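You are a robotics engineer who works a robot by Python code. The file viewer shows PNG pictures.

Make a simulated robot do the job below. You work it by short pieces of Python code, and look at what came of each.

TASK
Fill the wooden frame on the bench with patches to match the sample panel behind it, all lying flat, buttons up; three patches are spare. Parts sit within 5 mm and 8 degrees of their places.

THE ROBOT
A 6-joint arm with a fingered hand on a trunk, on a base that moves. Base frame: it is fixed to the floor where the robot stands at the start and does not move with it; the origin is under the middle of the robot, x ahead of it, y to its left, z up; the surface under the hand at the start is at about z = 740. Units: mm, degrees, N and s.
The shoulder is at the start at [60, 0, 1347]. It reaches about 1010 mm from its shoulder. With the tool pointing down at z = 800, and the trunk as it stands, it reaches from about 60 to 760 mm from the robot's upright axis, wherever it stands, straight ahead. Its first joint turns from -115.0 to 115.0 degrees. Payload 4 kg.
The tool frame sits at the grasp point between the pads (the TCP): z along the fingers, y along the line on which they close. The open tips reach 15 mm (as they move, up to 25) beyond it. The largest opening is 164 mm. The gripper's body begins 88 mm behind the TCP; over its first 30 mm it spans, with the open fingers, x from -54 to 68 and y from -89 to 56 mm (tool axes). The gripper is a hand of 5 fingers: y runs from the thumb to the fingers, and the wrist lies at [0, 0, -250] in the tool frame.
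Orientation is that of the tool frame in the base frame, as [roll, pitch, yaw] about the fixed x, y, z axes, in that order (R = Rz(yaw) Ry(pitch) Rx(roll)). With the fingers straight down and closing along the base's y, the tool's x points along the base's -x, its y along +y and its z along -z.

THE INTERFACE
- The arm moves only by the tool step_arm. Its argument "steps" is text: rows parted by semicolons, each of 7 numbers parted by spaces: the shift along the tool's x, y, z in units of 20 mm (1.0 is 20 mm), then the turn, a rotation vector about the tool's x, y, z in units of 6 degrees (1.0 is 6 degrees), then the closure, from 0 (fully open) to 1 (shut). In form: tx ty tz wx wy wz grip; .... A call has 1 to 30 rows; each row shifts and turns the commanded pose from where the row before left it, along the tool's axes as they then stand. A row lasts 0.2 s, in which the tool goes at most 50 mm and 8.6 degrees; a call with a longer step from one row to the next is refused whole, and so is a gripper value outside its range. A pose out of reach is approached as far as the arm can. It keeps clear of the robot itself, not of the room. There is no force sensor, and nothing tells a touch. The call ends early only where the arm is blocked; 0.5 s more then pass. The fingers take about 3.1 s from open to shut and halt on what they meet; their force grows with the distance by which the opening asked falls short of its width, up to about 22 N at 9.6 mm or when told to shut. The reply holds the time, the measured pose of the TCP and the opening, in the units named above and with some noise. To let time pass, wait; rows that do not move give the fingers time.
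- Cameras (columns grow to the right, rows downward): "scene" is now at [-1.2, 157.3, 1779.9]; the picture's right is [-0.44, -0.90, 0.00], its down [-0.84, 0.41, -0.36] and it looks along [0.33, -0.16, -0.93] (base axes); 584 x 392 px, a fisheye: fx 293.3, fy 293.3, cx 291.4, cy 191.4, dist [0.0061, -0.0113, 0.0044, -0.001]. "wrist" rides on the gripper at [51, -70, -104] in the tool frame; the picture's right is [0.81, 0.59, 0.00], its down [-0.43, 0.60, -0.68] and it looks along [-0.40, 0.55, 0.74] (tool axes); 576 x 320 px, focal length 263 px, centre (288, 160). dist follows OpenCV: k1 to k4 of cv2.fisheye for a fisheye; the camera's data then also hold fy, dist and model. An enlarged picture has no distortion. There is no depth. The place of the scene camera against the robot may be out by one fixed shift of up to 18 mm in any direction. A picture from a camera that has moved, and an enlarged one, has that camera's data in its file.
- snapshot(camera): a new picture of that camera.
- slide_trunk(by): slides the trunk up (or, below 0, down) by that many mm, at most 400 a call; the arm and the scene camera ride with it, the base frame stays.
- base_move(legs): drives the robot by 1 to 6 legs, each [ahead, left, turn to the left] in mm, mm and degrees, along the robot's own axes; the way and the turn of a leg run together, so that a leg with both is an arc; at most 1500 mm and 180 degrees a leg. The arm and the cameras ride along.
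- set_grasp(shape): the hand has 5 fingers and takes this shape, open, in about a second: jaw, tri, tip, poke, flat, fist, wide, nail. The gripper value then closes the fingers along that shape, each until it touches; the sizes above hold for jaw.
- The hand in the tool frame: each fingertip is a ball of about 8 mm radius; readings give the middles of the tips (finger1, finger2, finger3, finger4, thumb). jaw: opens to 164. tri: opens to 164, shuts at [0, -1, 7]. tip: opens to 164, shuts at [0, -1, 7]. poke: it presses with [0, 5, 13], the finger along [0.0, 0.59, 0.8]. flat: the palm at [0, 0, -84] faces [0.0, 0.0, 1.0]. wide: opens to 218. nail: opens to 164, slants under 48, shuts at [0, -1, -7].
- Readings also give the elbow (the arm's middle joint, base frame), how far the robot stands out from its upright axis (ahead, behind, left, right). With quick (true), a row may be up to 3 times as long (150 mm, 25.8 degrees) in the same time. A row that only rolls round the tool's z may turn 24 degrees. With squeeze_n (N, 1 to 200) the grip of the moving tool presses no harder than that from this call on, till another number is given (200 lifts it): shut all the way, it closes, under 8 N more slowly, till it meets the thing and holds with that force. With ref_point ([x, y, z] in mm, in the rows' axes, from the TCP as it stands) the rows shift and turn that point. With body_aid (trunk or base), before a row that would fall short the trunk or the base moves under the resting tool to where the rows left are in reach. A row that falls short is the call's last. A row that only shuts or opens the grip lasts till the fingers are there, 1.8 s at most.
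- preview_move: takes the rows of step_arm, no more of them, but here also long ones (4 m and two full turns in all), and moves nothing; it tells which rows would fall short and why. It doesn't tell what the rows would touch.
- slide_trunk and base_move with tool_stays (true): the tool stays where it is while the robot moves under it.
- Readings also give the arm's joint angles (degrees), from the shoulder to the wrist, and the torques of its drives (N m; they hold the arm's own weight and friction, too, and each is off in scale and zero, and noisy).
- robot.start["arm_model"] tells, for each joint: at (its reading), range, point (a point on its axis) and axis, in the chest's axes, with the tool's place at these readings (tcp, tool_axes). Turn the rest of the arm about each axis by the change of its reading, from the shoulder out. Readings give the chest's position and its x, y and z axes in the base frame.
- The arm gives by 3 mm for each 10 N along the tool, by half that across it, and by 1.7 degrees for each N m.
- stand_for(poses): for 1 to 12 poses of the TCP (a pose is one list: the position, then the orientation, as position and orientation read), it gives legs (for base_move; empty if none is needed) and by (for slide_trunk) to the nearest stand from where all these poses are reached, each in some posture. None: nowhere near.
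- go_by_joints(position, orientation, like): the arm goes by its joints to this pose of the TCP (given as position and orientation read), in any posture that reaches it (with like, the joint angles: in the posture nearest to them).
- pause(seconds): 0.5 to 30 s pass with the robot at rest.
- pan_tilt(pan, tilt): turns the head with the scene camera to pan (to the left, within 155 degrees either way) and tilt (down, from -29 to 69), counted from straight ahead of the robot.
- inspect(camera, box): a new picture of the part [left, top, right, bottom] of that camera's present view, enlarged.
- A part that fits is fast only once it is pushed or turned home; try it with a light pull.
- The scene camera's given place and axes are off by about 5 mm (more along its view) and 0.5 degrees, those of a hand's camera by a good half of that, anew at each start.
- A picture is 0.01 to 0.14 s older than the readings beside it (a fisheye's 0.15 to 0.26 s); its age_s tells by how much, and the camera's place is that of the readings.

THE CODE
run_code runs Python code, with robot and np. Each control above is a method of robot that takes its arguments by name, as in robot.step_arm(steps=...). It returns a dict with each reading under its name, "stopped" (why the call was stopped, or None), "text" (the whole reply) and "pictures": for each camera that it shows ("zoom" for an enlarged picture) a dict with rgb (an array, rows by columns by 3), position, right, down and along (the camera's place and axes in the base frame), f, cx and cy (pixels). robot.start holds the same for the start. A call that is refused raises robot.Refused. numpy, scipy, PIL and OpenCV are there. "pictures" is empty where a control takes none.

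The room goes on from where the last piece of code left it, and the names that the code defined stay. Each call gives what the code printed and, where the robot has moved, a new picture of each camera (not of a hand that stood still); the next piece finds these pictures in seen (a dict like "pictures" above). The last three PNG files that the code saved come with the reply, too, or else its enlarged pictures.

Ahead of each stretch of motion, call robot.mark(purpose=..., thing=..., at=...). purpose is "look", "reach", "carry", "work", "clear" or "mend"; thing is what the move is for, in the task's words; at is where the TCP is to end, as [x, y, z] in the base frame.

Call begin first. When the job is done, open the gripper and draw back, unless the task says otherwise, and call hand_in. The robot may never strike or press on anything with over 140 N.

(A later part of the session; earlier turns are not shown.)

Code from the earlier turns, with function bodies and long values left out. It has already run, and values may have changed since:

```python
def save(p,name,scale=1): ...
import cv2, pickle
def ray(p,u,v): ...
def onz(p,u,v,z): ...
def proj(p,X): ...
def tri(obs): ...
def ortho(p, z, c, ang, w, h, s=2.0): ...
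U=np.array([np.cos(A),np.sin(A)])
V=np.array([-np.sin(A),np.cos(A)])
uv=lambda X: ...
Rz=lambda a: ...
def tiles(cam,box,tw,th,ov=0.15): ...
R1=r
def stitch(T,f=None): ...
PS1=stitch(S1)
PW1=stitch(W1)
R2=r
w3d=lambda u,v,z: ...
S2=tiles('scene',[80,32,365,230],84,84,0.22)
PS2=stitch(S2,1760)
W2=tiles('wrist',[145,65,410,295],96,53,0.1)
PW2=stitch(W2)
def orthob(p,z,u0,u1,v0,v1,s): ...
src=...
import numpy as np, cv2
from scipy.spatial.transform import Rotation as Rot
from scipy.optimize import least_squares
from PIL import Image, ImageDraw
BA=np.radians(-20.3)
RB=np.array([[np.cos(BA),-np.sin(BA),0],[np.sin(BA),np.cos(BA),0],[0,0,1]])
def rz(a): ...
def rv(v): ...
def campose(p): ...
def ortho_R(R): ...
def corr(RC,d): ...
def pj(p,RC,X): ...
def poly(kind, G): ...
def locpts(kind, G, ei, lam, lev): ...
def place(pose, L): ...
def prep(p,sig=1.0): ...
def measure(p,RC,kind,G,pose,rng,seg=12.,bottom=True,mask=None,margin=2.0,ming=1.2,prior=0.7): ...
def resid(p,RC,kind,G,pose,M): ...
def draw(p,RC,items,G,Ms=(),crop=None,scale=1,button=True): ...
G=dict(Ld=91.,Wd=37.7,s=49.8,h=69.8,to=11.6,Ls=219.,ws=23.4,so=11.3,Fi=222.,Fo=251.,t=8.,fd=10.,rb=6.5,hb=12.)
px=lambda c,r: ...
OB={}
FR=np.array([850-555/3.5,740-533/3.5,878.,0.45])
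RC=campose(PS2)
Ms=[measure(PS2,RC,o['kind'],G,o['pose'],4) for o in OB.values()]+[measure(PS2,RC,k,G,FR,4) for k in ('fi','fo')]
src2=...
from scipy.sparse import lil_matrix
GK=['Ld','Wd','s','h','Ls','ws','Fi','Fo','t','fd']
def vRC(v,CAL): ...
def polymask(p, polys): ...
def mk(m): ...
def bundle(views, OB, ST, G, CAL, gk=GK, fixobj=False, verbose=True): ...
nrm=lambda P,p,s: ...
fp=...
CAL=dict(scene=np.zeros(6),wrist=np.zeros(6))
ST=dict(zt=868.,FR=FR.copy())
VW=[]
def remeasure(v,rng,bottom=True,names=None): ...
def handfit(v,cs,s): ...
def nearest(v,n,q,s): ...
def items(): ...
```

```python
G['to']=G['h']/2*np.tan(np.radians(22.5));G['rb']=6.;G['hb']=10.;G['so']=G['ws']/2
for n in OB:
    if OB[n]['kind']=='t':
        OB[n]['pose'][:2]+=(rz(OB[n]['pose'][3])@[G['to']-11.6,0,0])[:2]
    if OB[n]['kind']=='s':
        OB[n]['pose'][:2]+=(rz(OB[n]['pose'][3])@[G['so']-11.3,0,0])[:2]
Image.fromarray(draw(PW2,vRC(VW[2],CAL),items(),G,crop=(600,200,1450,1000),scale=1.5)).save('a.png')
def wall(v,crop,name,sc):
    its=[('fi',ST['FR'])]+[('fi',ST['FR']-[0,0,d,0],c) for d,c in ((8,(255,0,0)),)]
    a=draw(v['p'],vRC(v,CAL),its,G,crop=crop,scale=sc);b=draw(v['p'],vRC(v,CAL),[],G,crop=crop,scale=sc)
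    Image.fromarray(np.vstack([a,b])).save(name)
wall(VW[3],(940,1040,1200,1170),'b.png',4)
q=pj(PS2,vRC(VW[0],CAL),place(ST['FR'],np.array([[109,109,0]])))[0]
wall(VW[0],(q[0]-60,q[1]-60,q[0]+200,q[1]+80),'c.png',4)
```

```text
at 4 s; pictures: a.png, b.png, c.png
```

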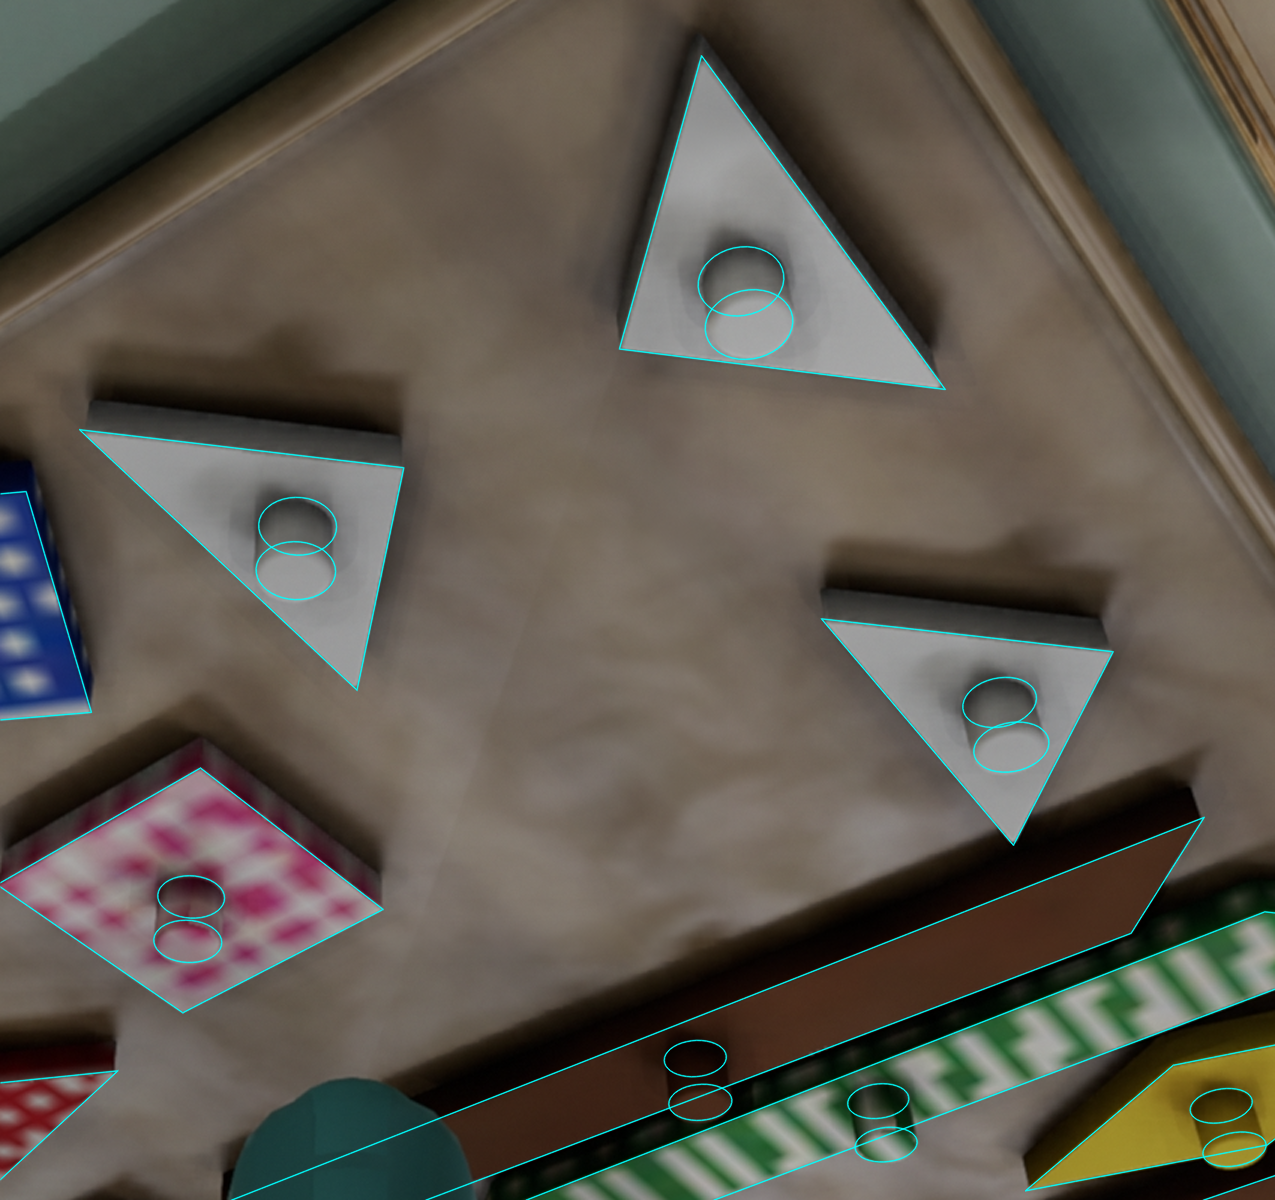

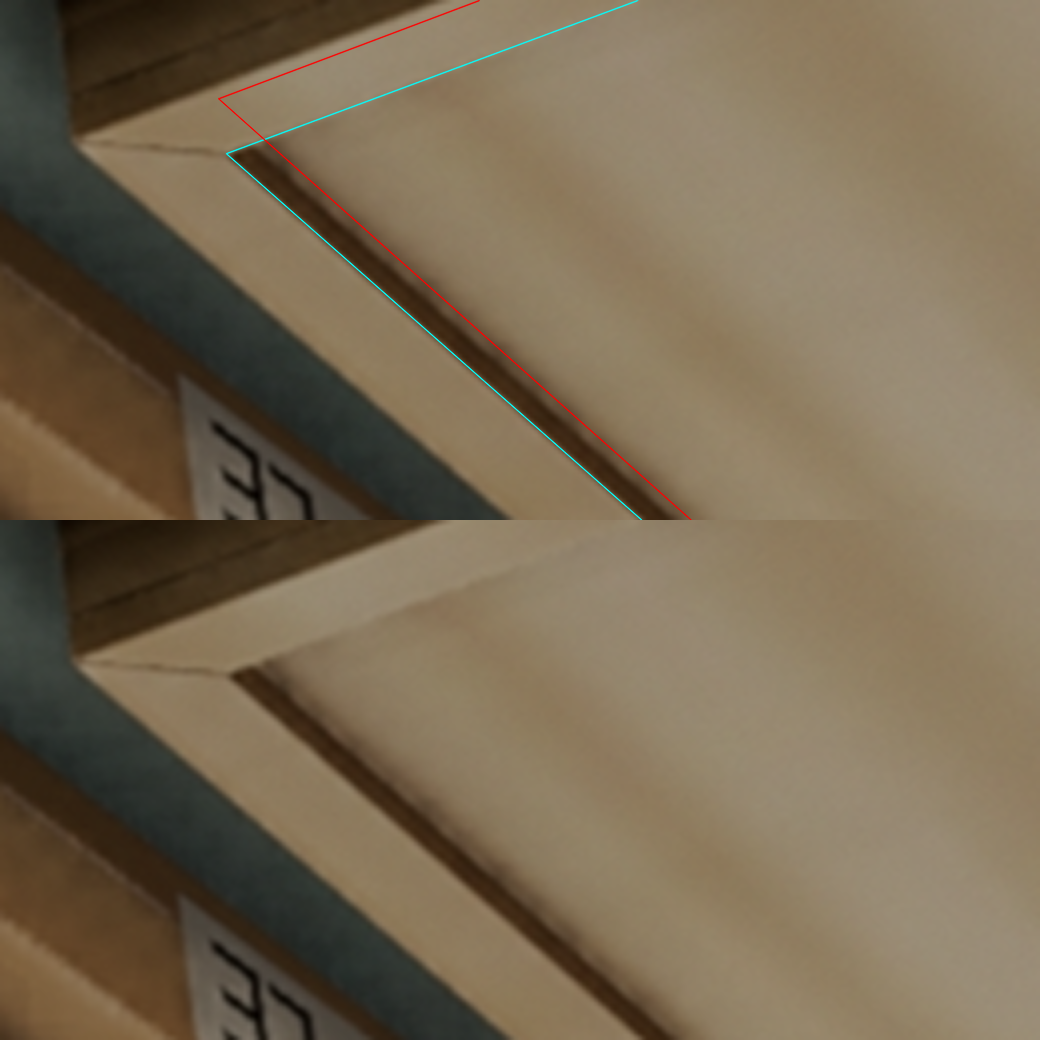

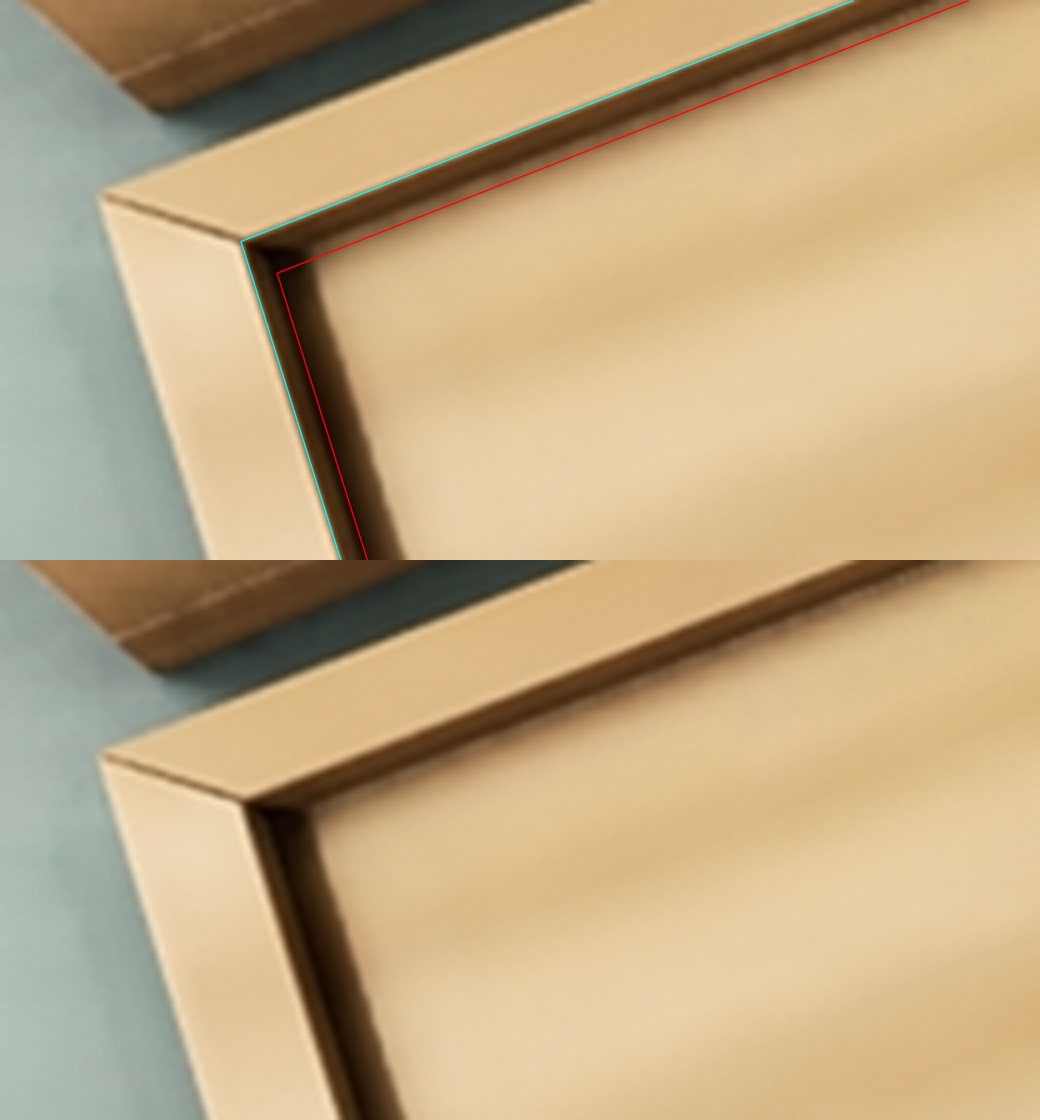

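```python
src3='''
RX=np.diag([1.,-1,-1])
def toolR(psi): return rz(psi)@RX
def readpose(r): return RB.T@Rot.from_euler('xyz',r['orientation'],degrees=True).as_matrix(), RB.T@np.array(r['position'],float)
def yawof(R,near):
    a=np.degrees(np.arctan2(R[1,0],R[0,0]));return near+(a-near+180)%360-180
def wrap(a,m=360): return (a+m/2)%m-m/2
def dense(W):
    # W: rows u,v,z,psi,blend ; corners rounded
    W=[np.array(w,float) for w in W];pts=[W[0][:4]]
    def line(a,b): return list(a+np.linspace(0,1,60)[1:,None]*(b-a))
    for i in range(1,len(W)-1):
        a,b,c=W[i-1][:4],W[i][:4],W[i+1][:4]
        la=np.linalg.norm((b-a)[:3]);lc=np.linalg.norm((c-b)[:3])
        ra=min(W[i][4],la*(0.5 if i>1 else 1));rc=min(W[i][5] if len(W[i])>5 else W[i][4],lc*(0.5 if i<len(W)-2 else 1))
        p0=b+(a-b)*ra/max(la,1e-6);p1=b+(c-b)*rc/max(lc,1e-6)
        pts+=line(pts[-1],p0);t=np.linspace(0,1,60)[1:,None]
        pts+=list((1-t)**2*p0+2*t*(1-t)*b+t*t*p1)
    pts+=line(pts[-1],W[-1][:4]);return np.array(pts)
def timed(D,vmax=46.,wmax=8.2,e0=0.25,e1=0.2,acc=0.35):
    ds=np.maximum(np.linalg.norm(np.diff(D[:,:3],axis=0),axis=1)/vmax,np.abs(np.diff(D[:,3]))/wmax)
    s=np.r_[0,np.cumsum(ds)];L=s[-1]
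    for N in range(1,60):
        k=np.arange(N);v=np.minimum(1,np.minimum(e0+acc*k,e1+acc*k[::-1]))
        if v.sum()>=L: break
    q=np.cumsum(v)/v.sum()*L
    s=s+np.arange(len(s))*1e-9
    return np.column_stack([np.interp(q,s,D[:,j]) for j in range(4)])
def rows_for(P,grips,tilt=None):
    R,p=CMD['R'].copy(),CMD['p'].copy();rows=[]
    for q,g in zip(P,grips):
        Rn=toolR(q[3])
        if tilt is not None: Rn=rv(tilt)@Rn
        t=R.T@(q[:3]-p)/20;w=Rot.from_matrix(R.T@Rn).as_rotvec(degrees=True)/6
        rows.append(' '.join('%.5f'%x for x in [*t,*w,g]));R,p=Rn,q[:3].copy()
    return '; '.join(rows),R,p
LOG=[]
def run(P,grips,tilt=None,**kw):
    P=np.atleast_2d(np.array(P,float));grips=np.broadcast_to(grips,len(P))
    txt,R,p=rows_for(P,grips,tilt)
    r=robot.step_arm(steps=txt,**kw)
    CMD.update(R=R,p=p,psi=P[-1,3],g=float(grips[-1]));global LAST;LAST=r
    Rm,pm=readpose(r);e=Rot.from_matrix(Rm@R.T).as_rotvec(degrees=True)
    LOG.append(dict(cmd=P[-1].copy(),r={k:v for k,v in r.items() if k!='pictures'}))
    print('t',r['time'],'rows',len(P),'cmd',P[-1].round(2),'meas-cmd',(pm-p).round(2),e.round(2),'w',r['width'],'STOP' if r['stopped'] else '',r['stopped'] or '')
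    return r
def here(): return np.array([*CMD['p'],CMD['psi']])
def gw(w): return 1-w/164.
def mark(purpose,thing,p): robot.mark(purpose=purpose,thing=thing,at=[round(float(x),1) for x in RB@np.array(p[:3])])
'''
open('tk3.py','w').write(src3);exec(src3)
G['fd']=5.7
b=OB['brown2']['pose'];print(b)
tgt=np.array([b[0],b[1],b[2]+55,216.])
mark('reach','brown strip patch',tgt)
r=robot.set_grasp(shape='tri');print(r['text'])
Rm,pm=readpose(r);CMD=dict(R=Rm,p=pm,psi=yawof(Rm,180),g=0.)
P=timed(dense([[*here(),0],[tgt[0],tgt[1],tgt[2]+45,216,120,45],[*tgt,0]]),vmax=36)
gr=gw(30)*np.minimum(1,np.arange(1,len(P)+1)/(len(P)-2))
print(P.round(1))
print(robot.preview_move(steps=rows_for(P,gr)[0])['text'])
```

```text
[703.26083469 234.67992526 876.85170142  88.7178725 ]
time: 5.0
position: [527.3, -238.4, 1041.5]
orientation: [180.0, -0.1, 159.7]
width: 163.6
shape: tri
fingertips: [[112.6, -37.1, -9.3], [52.6, 73.1, 7.0], [-54.0, 73.1, 7.1], [-113.0, -37.4, -9.9], [-0.1, -89.8, 7.6]]
joint angles: [42.6, 15.4, 0.0, 118.8, 0.0, 45.8, -132.6]
joint torques: [-0.82, -15.91, -1.72, -6.51, 0.13, 0.19, 0.07]
elbow: [384.1, 43.4, 1546.1]
trunk travel left (down, up): [-745.0, 245.0]
robot x, y, heading: [267.9, 182.7, -20.2]
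stands out: [516.0, 322.0, 308.0, 403.0]
chest position: [267.9, 180.8, 1216.0]
chest axes: [[0.9381, -0.3464, -0.0008], [0.3464, 0.9381, 0.0002], [0.0007, -0.0005, 1.0]]
head pan, tilt: [-25.9, 68.8]
[[ 580.9  -32.8 1039.6  181. ]
 [ 589.5  -13.9 1035.2  183.5]
 [ 603.2   16.1 1028.2  187.4]
 [ 617.7   47.6 1020.8  191.5]
 [ 632.1   79.1 1013.4  195.7]
 [ 646.5  110.7 1006.   199.8]
 [ 660.9  142.1  998.4  203.9]
 [ 675.1  173.1  988.7  208. ]
 [ 688.7  202.8  975.1  211.8]
 [ 699.2  225.9  956.   214.9]
 [ 702.9  234.   938.9  215.9]
 [ 703.3  234.7  931.9  216. ]]
every row is in reach
fingertips at the last pose, as now bent (base frame): [[643.0, -89.0, 943.0], [670.0, 33.0, 925.0], [772.0, 61.0, 926.0], [858.0, -29.0, 943.0], [765.0, -110.0, 926.0]]
at 5 s; pictures: scene, wrist
```

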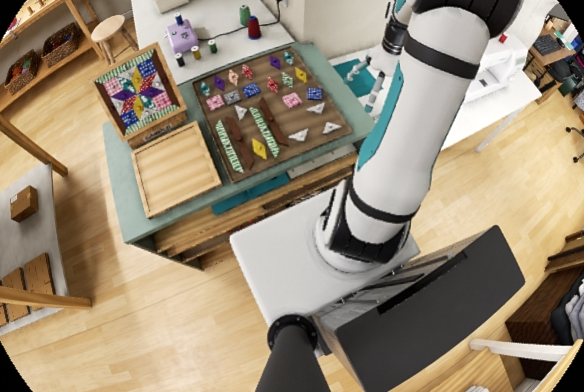

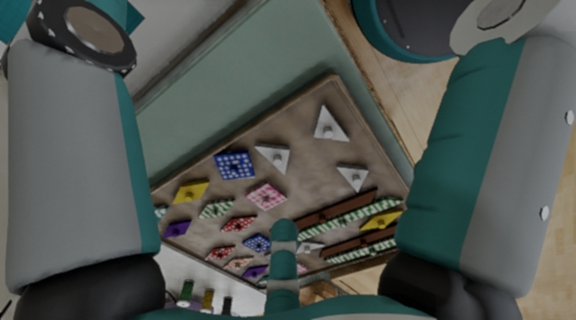

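```python
r=run(P,gr);print(r['text'])
def wmosaic(n=3):
    tw,th=int(576/n*1.08),int(320/n*1.08)
    T=[robot.inspect(camera='wrist',box=[int(x),int(y),int(x)+tw,int(y)+th])['pictures']['zoom'] for y in np.linspace(0,320-th,n) for x in np.linspace(0,576-tw,n)]
    return stitch(T)
PW3=wmosaic();print(PW3['rgb'].shape)
v=dict(p=PW3,cam='wrist',RC0=campose(PW3),d=np.zeros(6),ds=np.array([1,1,1,.1,.1,.1]),mask=None)
Image.fromarray(draw(PW3,vRC(v,CAL),items(),G)).save('a.png')
```

```text
t 8.6 rows 12 cmd [703.26 234.68 931.85 216.  ] meas-cmd [0.45 0.79 0.75] [-0.12  0.16  0.  ] w 31.0  
time: 8.6
position: [741.7, -23.3, 932.6]
orientation: [180.0, -0.2, -164.3]
width: 31.0
shape: tri
fingertips: [[109.7, -35.6, -8.1], [12.2, 17.4, 5.3], [-12.9, 16.9, 6.9], [-109.7, -35.3, -8.0], [-0.3, -21.6, 6.0]]
joint angles: [3.5, 29.5, 0.0, 118.3, 0.0, 32.4, -129.5]
joint torques: [-0.78, -18.74, -1.52, -5.71, 0.26, 0.22, 0.11]
elbow: [512.1, 79.1, 1504.8]
joints allow a turn about the tool's z of: [300.0, -40.0]
trunk travel left (down, up): [-745.0, 245.0]
robot x, y, heading: [267.9, 182.7, -20.2]
stands out: [639.0, 322.0, 308.0, 308.0]
chest position: [268.0, 181.8, 1216.2]
chest axes: [[0.9381, -0.3464, -0.0014], [0.3464, 0.9381, -0.0007], [0.0016, 0.0002, 1.0]]
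head pan, tilt: [-25.9, 68.8]
(890, 1602, 3)
at 9 s; pictures: scene, wrist, a.png
```

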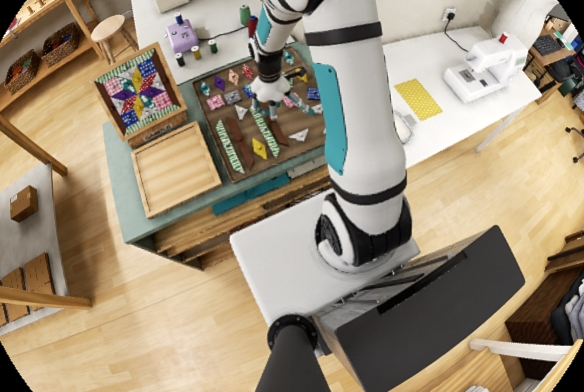

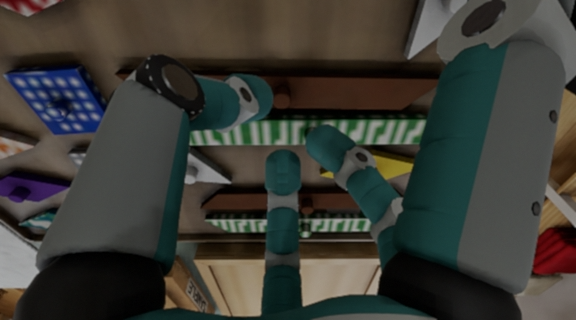

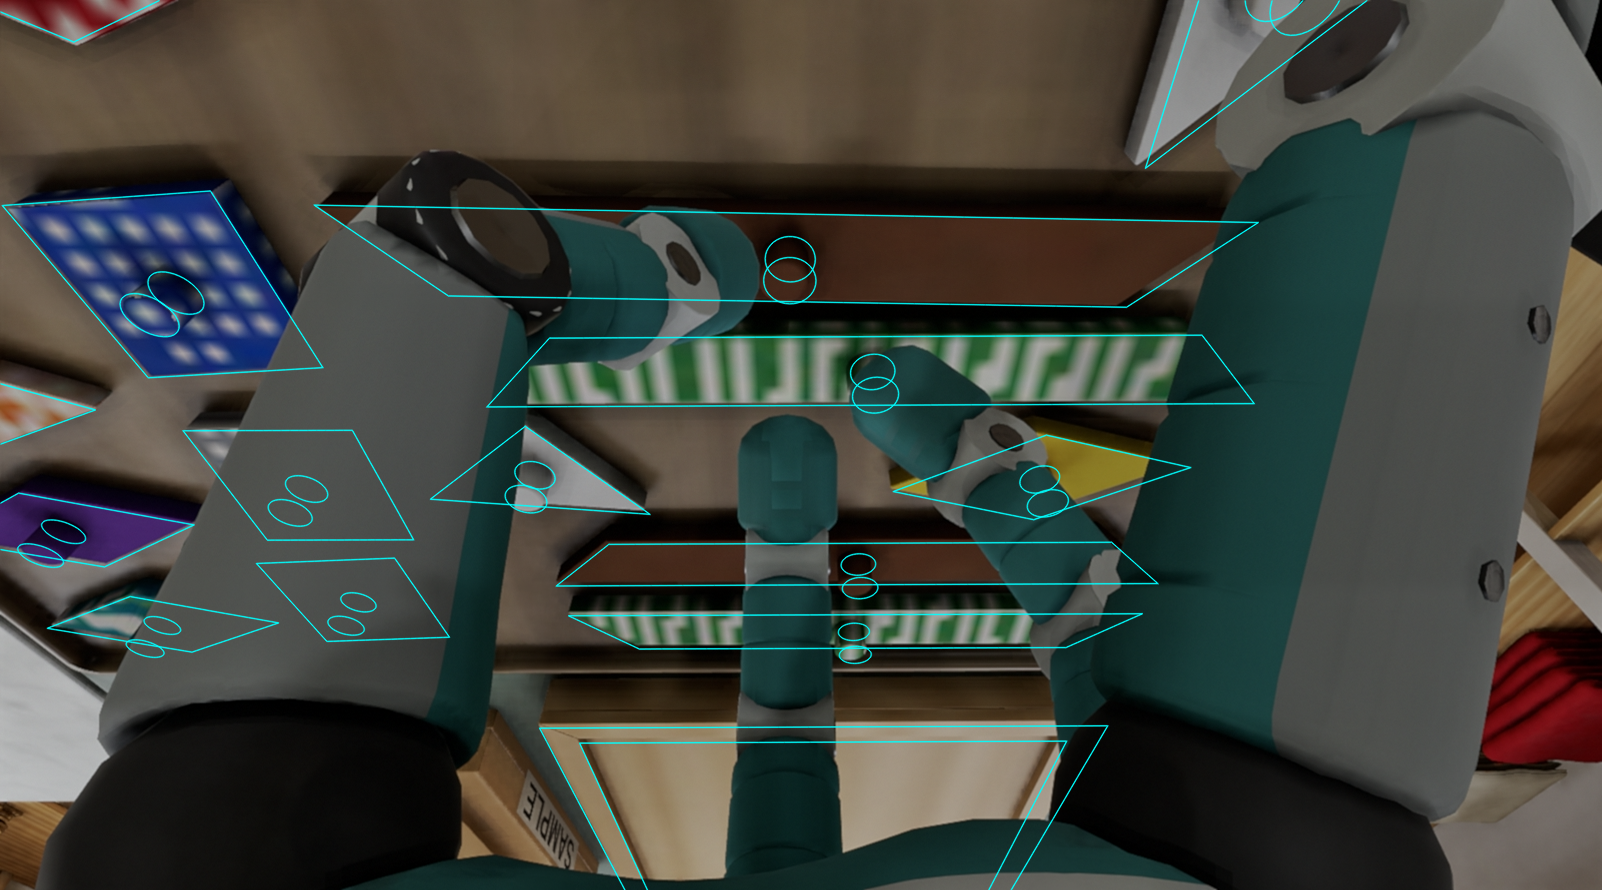

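```python
MO=[nrm([(20,900),(35,810),(90,715),(290,280),(365,200),(405,148),(450,140),(520,170),(560,200),(620,205),(680,198),(745,222),(770,270),(745,330),(690,350),(630,380),(590,366),(540,372),(497,700),(485,770),(470,840),(470,900)],PW3,1),
    nrm([(730,450),(760,412),(815,412),(846,450),(850,840),(718,860)],PW3,1),
    nrm([(842,400),(862,350),(915,335),(1000,395),(1050,440),(1115,530),(1215,215),(1228,175),(1208,140),(1225,85),(1310,-5),(1610,-5),(1610,240),(1585,250),(1480,800),(1460,900),(1045,900),(1042,680),(960,545),(915,480),(855,440)],PW3,1),
    nrm([(300,900),(470,845),(720,868),(850,845),(990,810),(1100,825),(1100,900)],PW3,1)]
v['mask']=polymask(PW3,MO);VW.append(v)
for rng,bt in [(8,False),(4,False),(3,True),(3,True)]:
    remeasure(v,rng,bt)
    if rng==3:
        for w in VW[:-1]: remeasure(w,3,True)
    s=bundle(VW,OB,ST,G,CAL)
for w in VW: print(w['d'].round(2))
Image.fromarray(draw(PW3,vRC(v,CAL),items(),G,v['M'].values())).save('a.png')
z=robot.inspect(camera='wrist',box=[200,60,400,200])['pictures']['zoom']
Rm,pm=readpose(LAST);RC=corr(campose(z),CAL['wrist'])
im=cv2.resize(z['rgb'],None,fx=2.5,fy=2.5,interpolation=cv2.INTER_CUBIC)
for f in LAST['fingertips']:
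    X=pm+Rm@np.array(f);q=pj(z,RC,X)[0];rad=8*z['f']/((X-RC[1])@RC[0][:,2])
    cv2.circle(im,(int(q[0]*2.5),int(q[1]*2.5)),int(rad*2.5),(255,255,0),1)
Image.fromarray(im).save('b.png')
print(OB['brown2']['pose'])
```

```text
cost 120.9 2489 {'Ld': 90.81, 'Wd': 37.54, 's': 49.3, 'h': 69.29, 'Ls': 217.0, 'ws': 23.24, 'Fi': 219.85, 'Fo': 248.8, 't': 7.34, 'fd': 5.7} zt 874.50 +-2.65 [6.9226e+02 5.8240e+02 8.8258e+02 1.9000e-01]
{'scene': array([ 4.42, -6.26,  5.54, -0.19, -0.14, -0.05]), 'wrist': array([ 0.9 ,  0.56,  0.68, -0.24, -0.09,  0.04])} [1.64 1.82 2.45 0.06 0.13 0.14]
cost 116.5 2499 {'Ld': 90.9, 'Wd': 37.58, 's': 49.35, 'h': 69.35, 'Ls': 217.2, 'ws': 23.26, 'Fi': 220.06, 'Fo': 249.05, 't': 7.34, 'fd': 5.7} zt 874.30 +-2.65 [6.9251e+02 5.8277e+02 8.8239e+02 1.9000e-01]
{'scene': array([ 4.41, -6.26,  4.84, -0.19, -0.14, -0.05]), 'wrist': array([ 0.63,  0.47,  0.55, -0.24, -0.08,  0.04])} [1.64 1.82 2.45 0.06 0.13 0.14]
cost 119.5 2541 {'Ld': 90.92, 'Wd': 37.59, 's': 49.35, 'h': 69.37, 'Ls': 217.25, 'ws': 23.27, 'Fi': 220.11, 'Fo': 249.1, 't': 7.36, 'fd': 5.7} zt 874.25 +-2.65 [6.9257e+02 5.8285e+02 8.8235e+02 1.9000e-01]
{'scene': array([ 4.4 , -6.24,  4.7 , -0.19, -0.14, -0.05]), 'wrist': array([ 0.58,  0.45,  0.53, -0.24, -0.08,  0.04])} [1.64 1.82 2.45 0.06 0.13 0.14]
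cost 119.4 2540 {'Ld': 90.92, 'Wd': 37.59, 's': 49.36, 'h': 69.37, 'Ls': 217.26, 'ws': 23.27, 'Fi': 220.12, 'Fo': 249.11, 't': 7.36, 'fd': 5.7} zt 874.23 +-2.65 [6.9259e+02 5.8287e+02 8.8233e+02 1.9000e-01]
{'scene': array([ 4.39, -6.23,  4.68, -0.19, -0.14, -0.05]), 'wrist': array([ 0.57,  0.45,  0.53, -0.24, -0.08,  0.04])} [1.64 1.82 2.45 0.06 0.13 0.14]
[-2.17 -0.77  1.27  0.02  0.01  0.2 ]
[ 2.23  0.67 -1.22 -0.03 -0.02 -0.21]
[ 0.37 -0.8   1.01 -0.05 -0.04 -0.03]
[-0.3   0.34 -0.36  0.06 -0.02 -0.  ]
[ 0.07  0.57 -0.6  -0.05  0.05  0.04]
[704.70017084 236.67186465 874.23089075  88.70576883]
at 9 s; pictures: a.png, b.png
```

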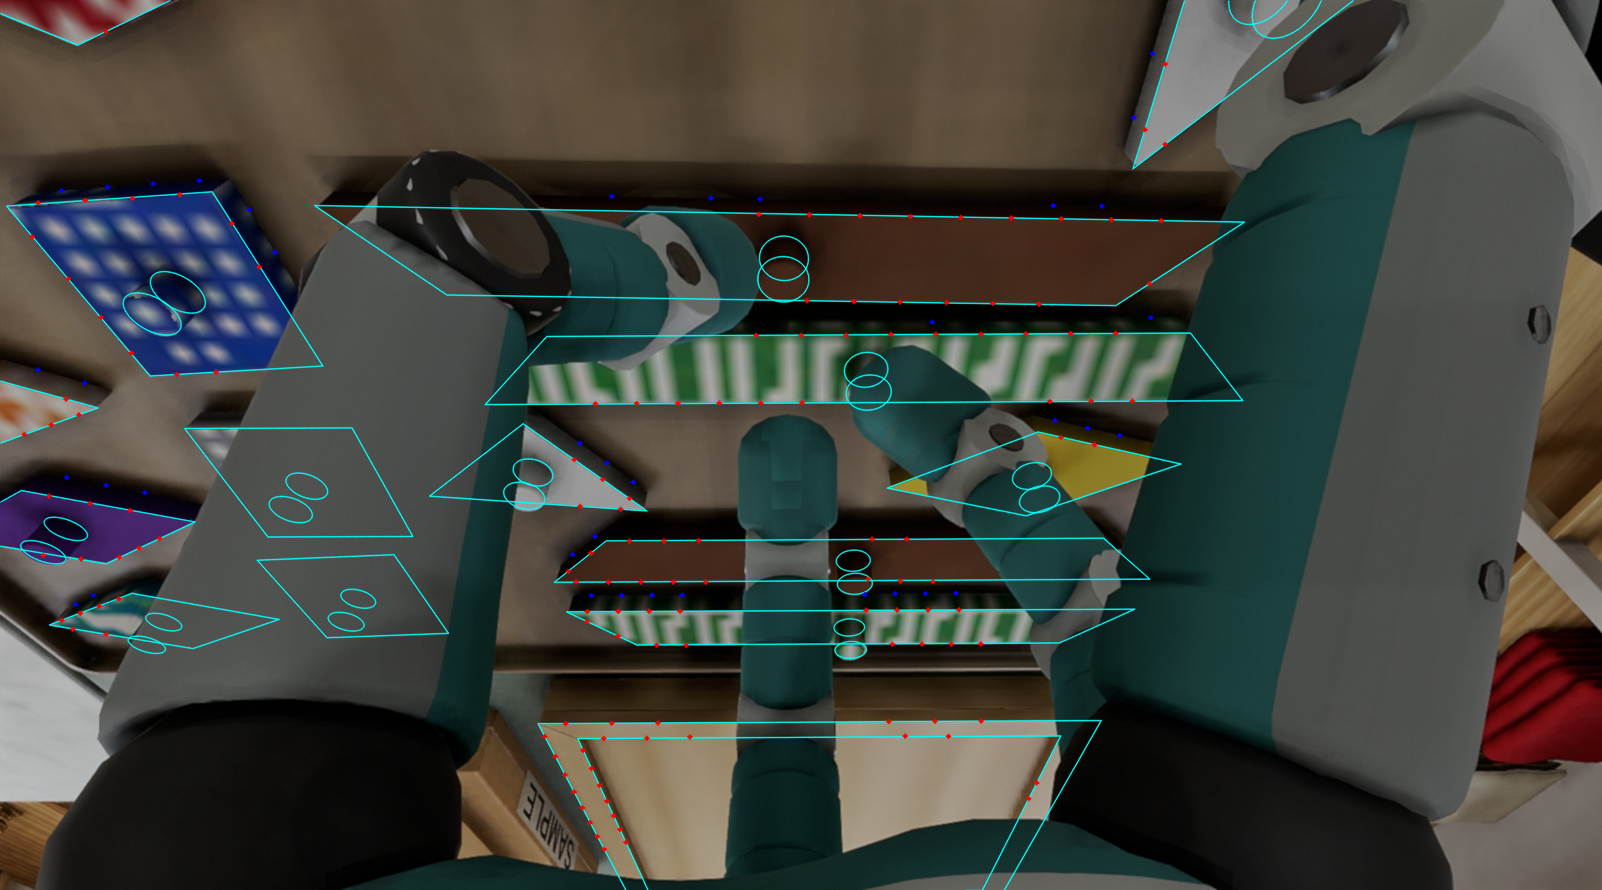

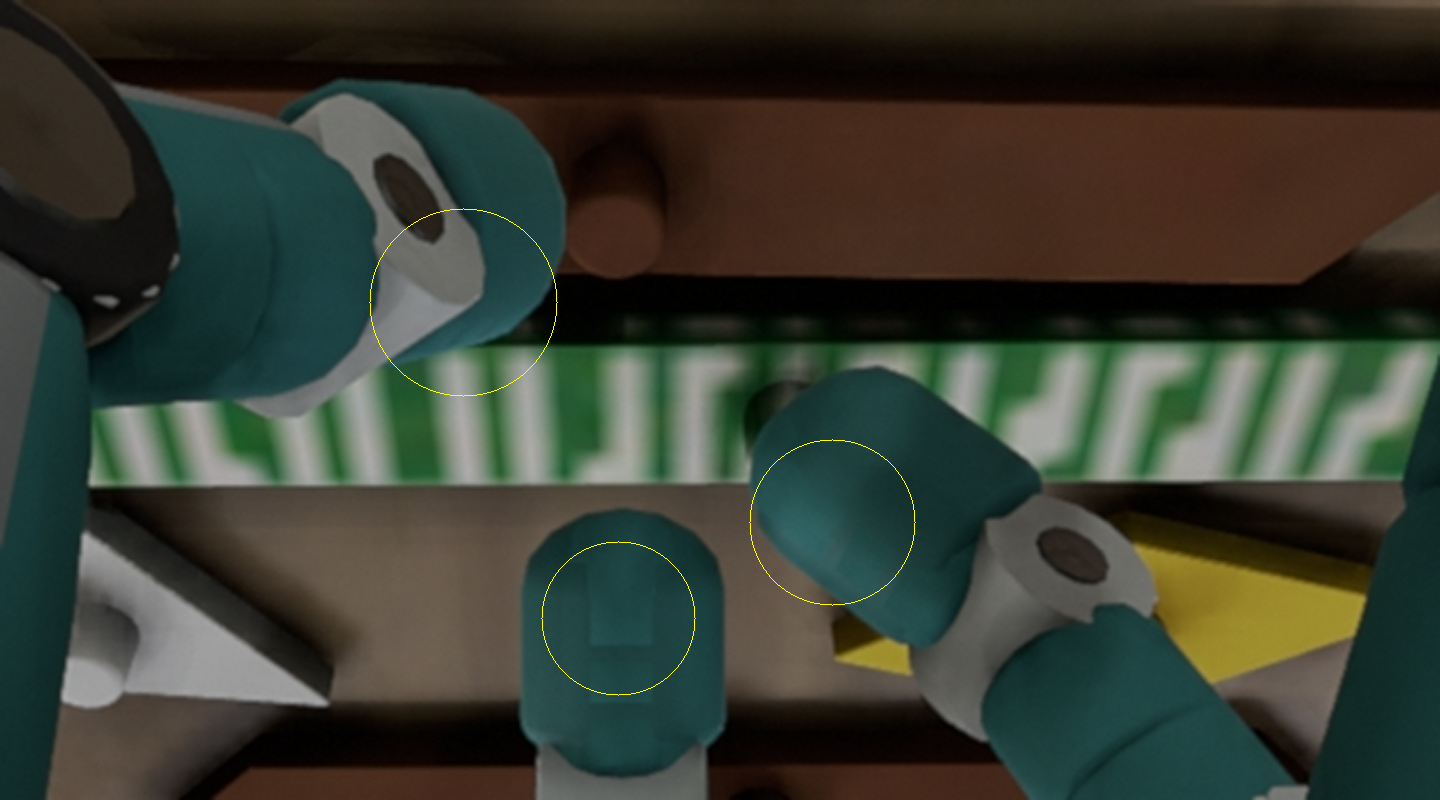

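```python
def szoom(X,half=45,boxes=None):
    sn=seen['scene'] if 'scene' in seen else None
    q=proj(sn,RB@np.array(X[:3]))[0]
    return robot.inspect(camera='scene',box=[int(q[0]-half),int(q[1]-half),int(q[0]+half),int(q[1]+half)])['pictures']['zoom']
zs=szoom(here(),40)
RCs=corr(corr(campose(zs),CAL['scene']),VW[0]['d'])
im=cv2.resize(zs['rgb'],None,fx=2.2,fy=2.2,interpolation=cv2.INTER_CUBIC)
for f in LAST['fingertips']:
    X=pm+Rm@np.array(f);q=pj(zs,RCs,X)[0];rad=8*zs['f']/((X-RCs[1])@RCs[0][:,2])
    cv2.circle(im,(int(q[0]*2.2),int(q[1]*2.2)),int(rad*2.2),(255,255,0),1)
Image.fromarray(im).save('a.png')
zz=robot.inspect(camera='wrist',box=[285,105,405,205])['pictures']['zoom']
Image.fromarray(np.clip(255*(cv2.resize(zz['rgb'],None,fx=2,fy=2,interpolation=cv2.INTER_CUBIC)/255.)**0.6,0,255).astype(np.uint8)).save('b.png')
```

```text
at 9 s; pictures: a.png, b.png
```

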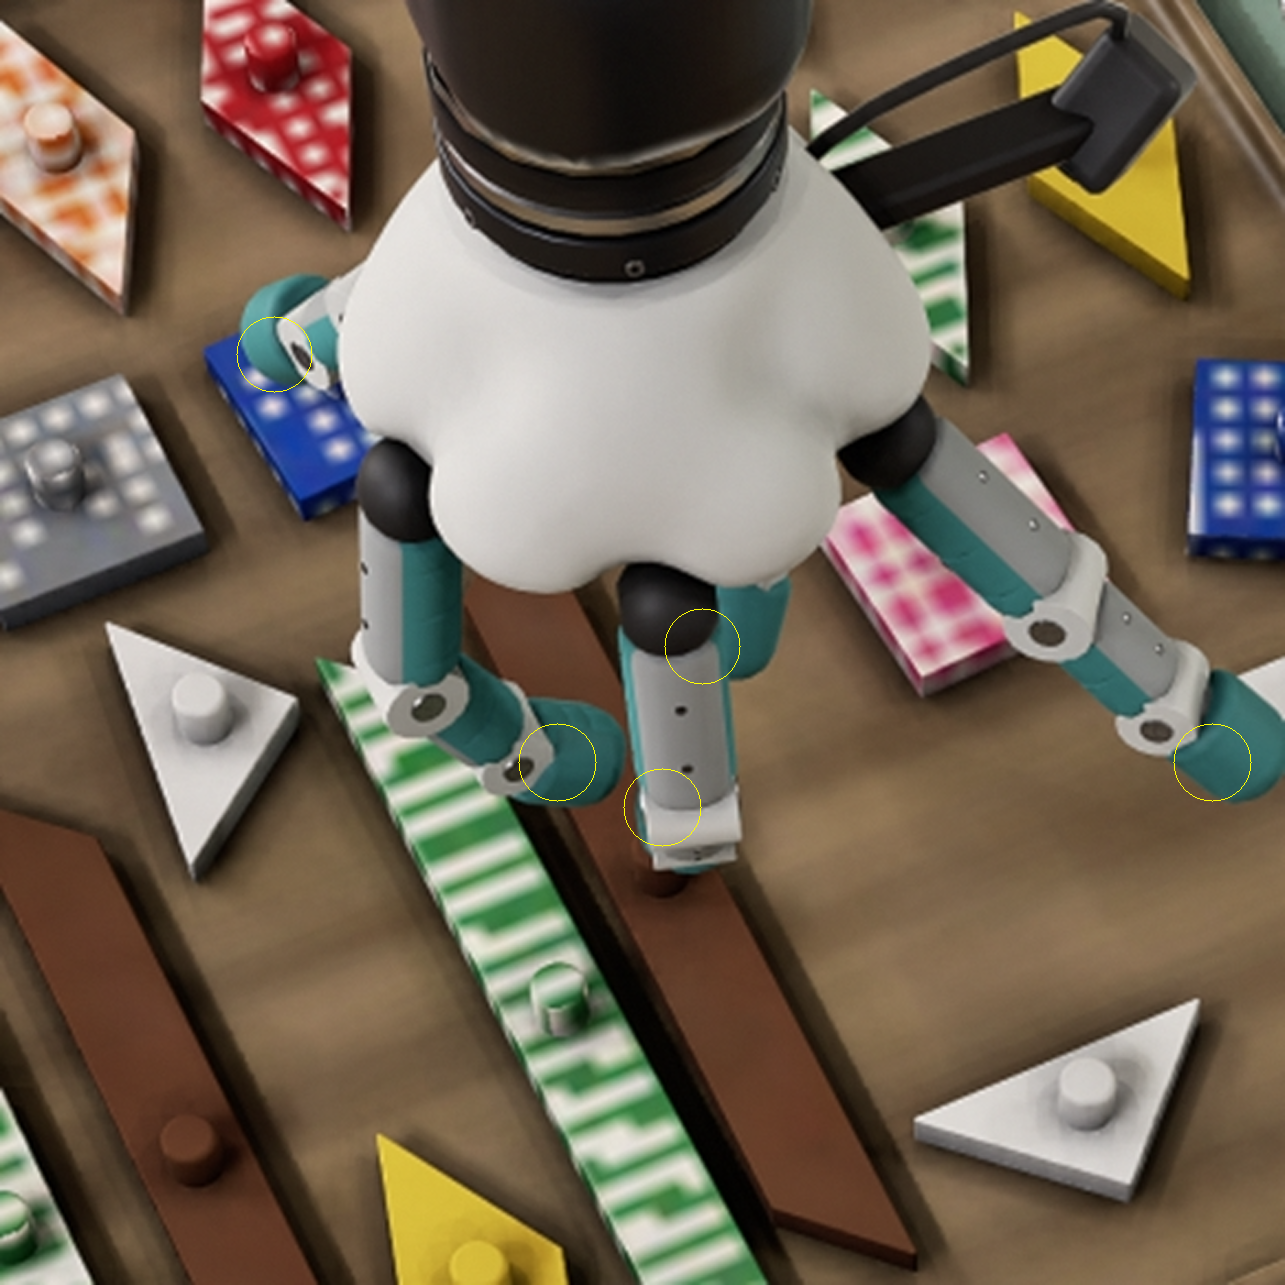

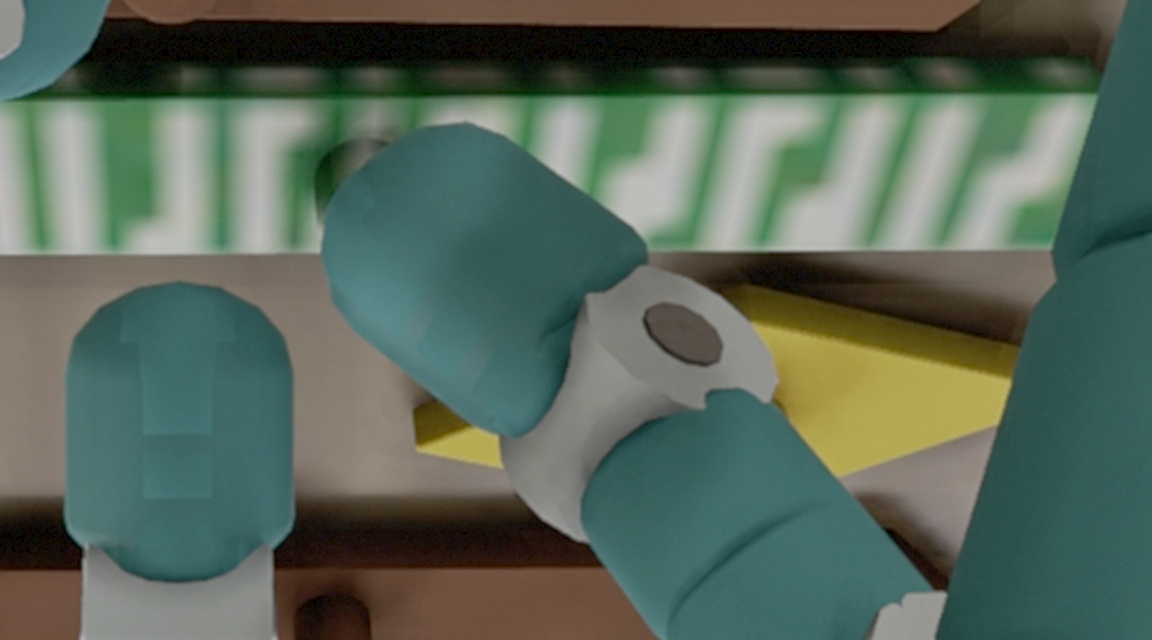

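```python
TS=[]
for rr,p in [(robot.start,robot.start['pictures']['wrist']),(R1,PW1),(R2,PW2),(LAST,PW3)]:
    Rm,pm=readpose(rr);Rc,c=campose(p);TS.append((Rm.T@Rc,Rm.T@(c-pm)));print(TS[-1][1].round(2),TS[-1][0][:,2].round(4),TS[-1][0][:,0].round(4))
TC=(ortho_R(sum(t[0] for t in TS)),np.mean([t[1] for t in TS],0))
def toolpose(RC):
    Rt,ct=corr(TC,CAL['wrist']);R=ortho_R(RC[0])@Rt.T;return R,RC[1]-R@ct
Rt,pt=toolpose(vRC(VW[-1],CAL));print(pt,yawof(Rt,216),Rt[:,2])
b=OB['brown2']['pose']
tg=here();tg[:3]+=np.array([b[0],b[1],b[2]+19])-pt
mark('reach','brown strip patch',tg)
P=timed(dense([[*here(),0],[*tg,0]]),vmax=16)
r=run(P,gw(28));print(r['fingertips'],r['joint torques'])
def gam(im,g=0.7): return np.clip(255*(im/255.)**g,0,255).astype(np.uint8)
PW4=wmosaic()
v=dict(p=PW4,cam='wrist',RC0=campose(PW4),d=np.zeros(6),ds=np.array([1,1,1,.1,.1,.1]),mask=polymask(PW4,MO))
Image.fromarray(gam(draw(PW4,vRC(v,CAL),items(),G))).save('a.png')
z=robot.inspect(camera='wrist',box=[220,100,380,200])['pictures']['zoom']
Image.fromarray(gam(cv2.resize(z['rgb'],None,fx=2.2,fy=2.2,interpolation=cv2.INTER_CUBIC),.55)).save('b.png')
```

```text
[  51.7   -69.18 -104.18] [-0.3979  0.5504  0.7341] [ 0.8095  0.5871 -0.0014]
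[  51.77  -70.55 -104.89] [-0.398   0.5488  0.7351] [ 0.8088  0.5879 -0.001 ]
[  50.83  -71.19 -105.61] [-0.3971  0.5481  0.7362] [ 8.093e-01  5.874e-01 -8.000e-04]
[  53.74  -69.45 -102.81] [-0.3988  0.5475  0.7356] [8.084e-01 5.886e-01 3.000e-04]
[701.94305903 235.02535572 931.90181837] 215.94590948318012 [-0.0028591  -0.00170573 -0.99999446]
t 10.1 rows 5 cmd [706.02 236.33 893.18 216.  ] meas-cmd [0.47 0.59 0.92] [-0.12  0.16  0.  ] w 27.7  
[[108.6, -34.7, -8.0], [13.4, 18.2, 6.0], [-13.1, 18.1, 6.5], [-110.4, -36.2, -9.2], [0.0, -21.8, 6.4]] [-1.15, -19.58, -1.69, -4.94, 0.22, 0.11, 0.09]
at 10 s; pictures: scene, wrist, a.png, b.png
```

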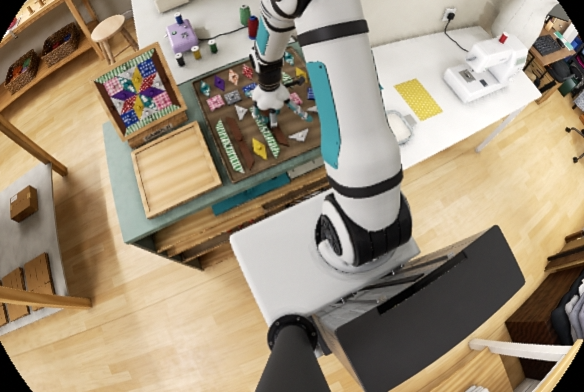

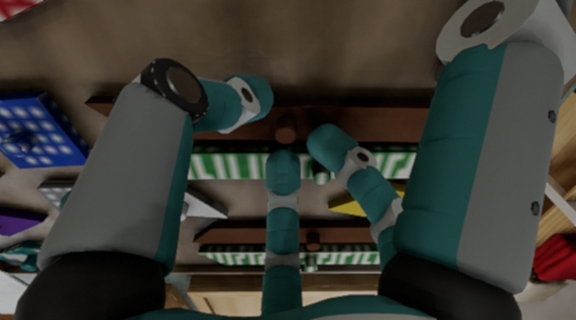

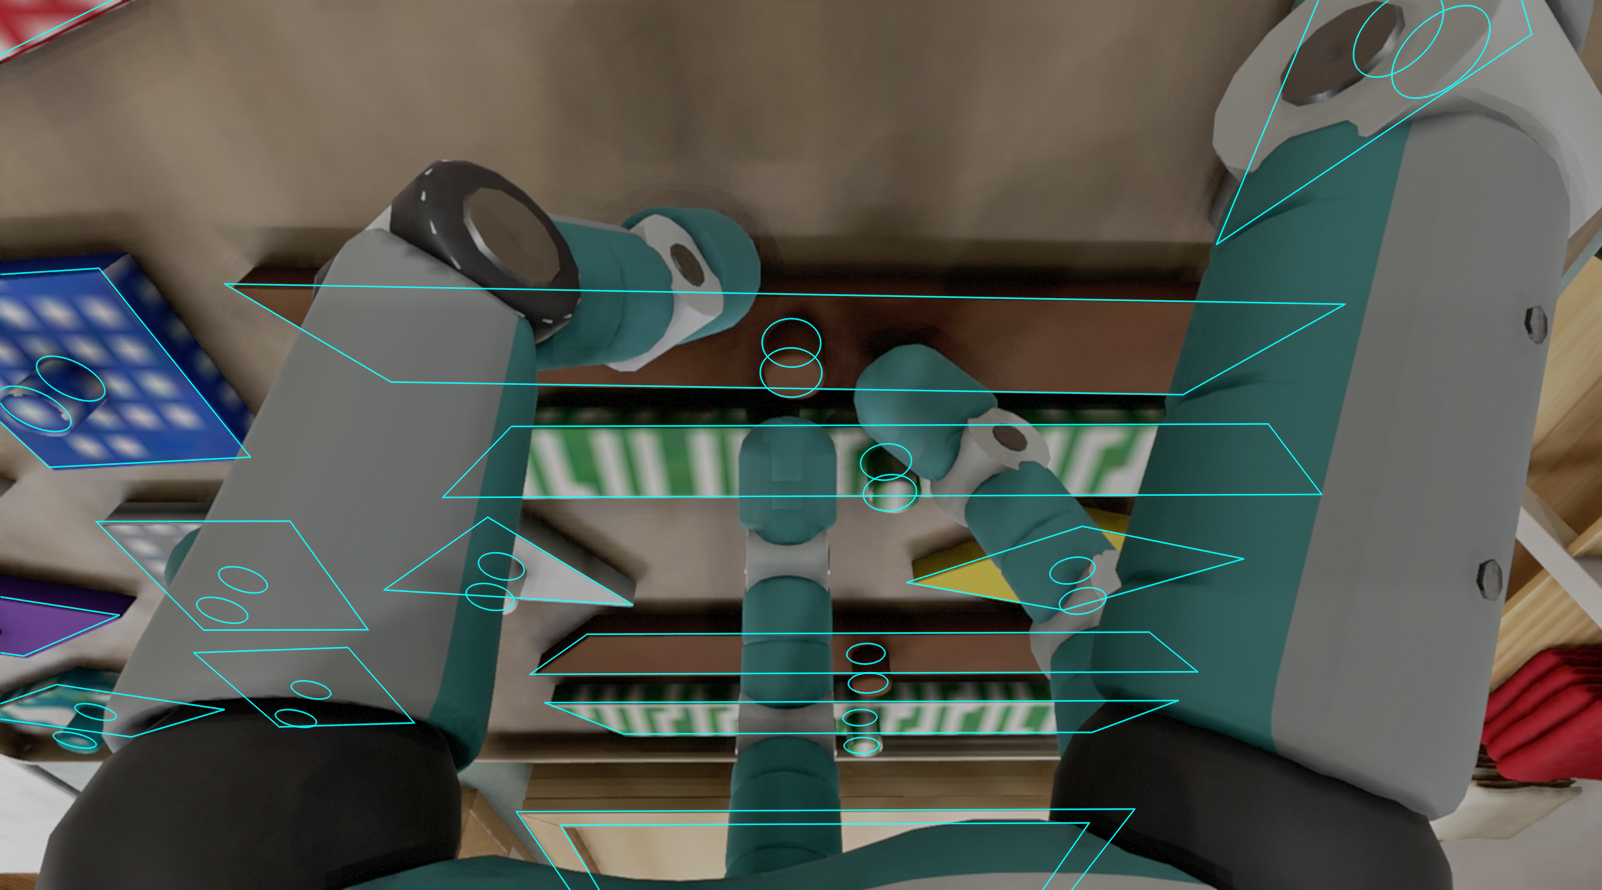

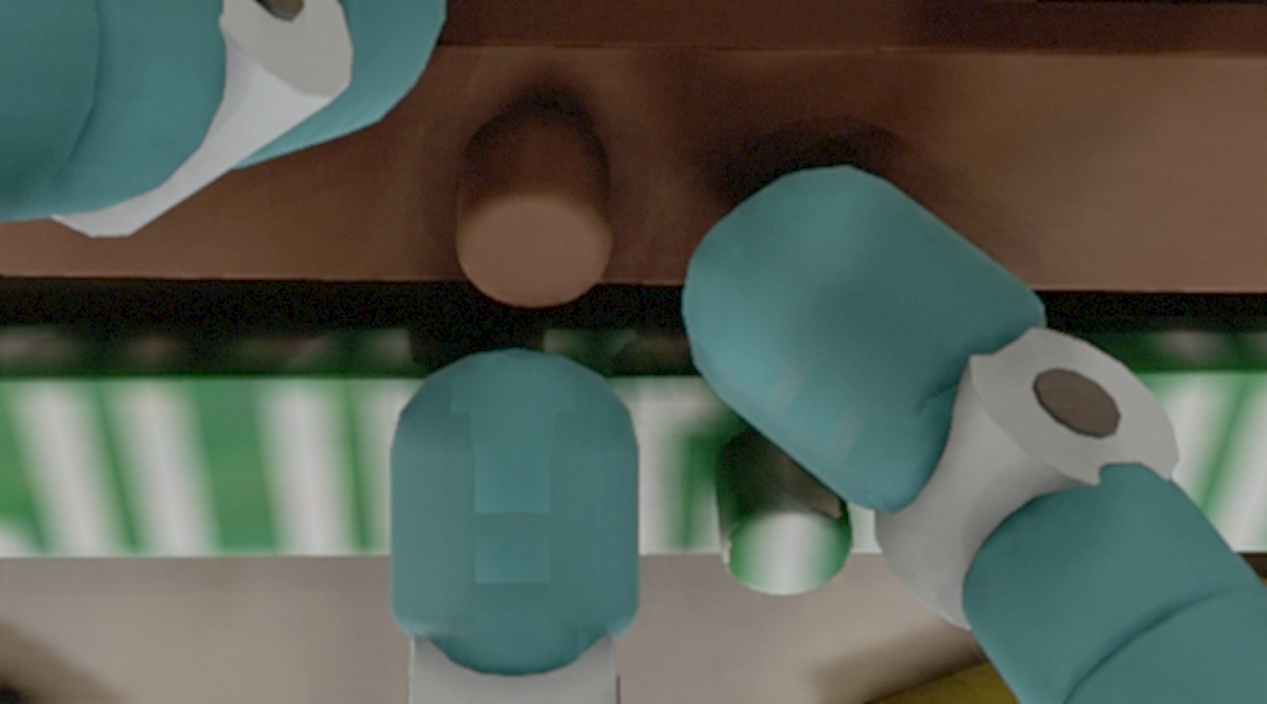

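```python
TC=(TC[0],np.array([51.3,-70.1,-104.2]))
def camfromtool(rr):
    Rm,pm=readpose(rr);return Rm@TC[0],pm+Rm@TC[1]
Rm,pm=readpose(LAST);Rc,c=campose(PW4);print(Rm.T@(c-pm))
VW.append(v)
for rng in (6,3): 
    remeasure(v,rng,rng==3);s=bundle(VW,OB,ST,G,CAL,verbose=False)
for w,rr in zip(VW[2:],[R2,R1,LOG[0]['r'],LOG[1]['r']]):
    RC=vRC(w,CAL);w['r']=rr;w['RC0']=camfromtool(rr);R0,c0=corr(w['RC0'],CAL['wrist'])
    w['d']=np.r_[R0.T@(RC[1]-c0),Rot.from_matrix(R0.T@RC[0]).as_rotvec(degrees=True)];w['ds']=np.array([.5,.5,.5,.07,.07,.07])
VW[3]['ds']=VW[3]['ds']*2
for k in range(2):
    for w in VW: remeasure(w,3,True)
    s=bundle(VW,OB,ST,G,CAL)
for w in VW: print(w['d'].round(2))
Rt,pt=toolpose(vRC(VW[-1],CAL));print(pt,OB['brown2']['pose'],Rt.T@(OB['brown2']['pose'][:3]-pt))
```

```text
[  54.17384195  -69.11742587 -103.91153107]
cost 125.3 2662 {'Ld': 90.77, 'Wd': 37.52, 's': 49.26, 'h': 69.24, 'Ls': 216.93, 'ws': 23.23, 'Fi': 219.82, 'Fo': 248.77, 't': 7.37, 'fd': 5.7} zt 873.93 +-2.46 [6.9341e+02 5.8567e+02 8.8201e+02 1.1000e-01]
{'scene': array([ 0.7 , -5.34,  5.97, -0.2 , -0.12,  0.03]), 'wrist': array([ 2.58,  1.73,  2.94, -0.24, -0.16,  0.11])} [1.35 1.77 2.29 0.05 0.12 0.13]
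cost 124.7 2661 {'Ld': 90.76, 'Wd': 37.51, 's': 49.25, 'h': 69.24, 'Ls': 216.91, 'ws': 23.23, 'Fi': 219.81, 'Fo': 248.75, 't': 7.37, 'fd': 5.7} zt 873.94 +-2.46 [6.9337e+02 5.8564e+02 8.8202e+02 1.1000e-01]
{'scene': array([ 0.73, -5.32,  6.03, -0.2 , -0.12,  0.03]), 'wrist': array([ 2.62,  1.74,  2.94, -0.24, -0.16,  0.11])} [1.35 1.77 2.29 0.05 0.12 0.13]
[-2.22 -0.77  1.18  0.02  0.01  0.21]
[ 2.23  0.69 -1.12 -0.03 -0.02 -0.2 ]
[-0.15  0.26  0.11  0.01 -0.02 -0.05]
[ 0.22  0.73 -0.69  0.03  0.    0.02]
[ 0.16 -0.16  0.1  -0.02  0.    0.03]
[ 0.1  -0.17  0.05 -0.02  0.    0.02]
[706.37397362 236.86218579 893.97395987] [704.95467711 239.98248699 873.94305018  88.61977896] [-0.7561367   3.34949695 20.02990646]
at 10 s; pictures: none, as the robot has not moved
```

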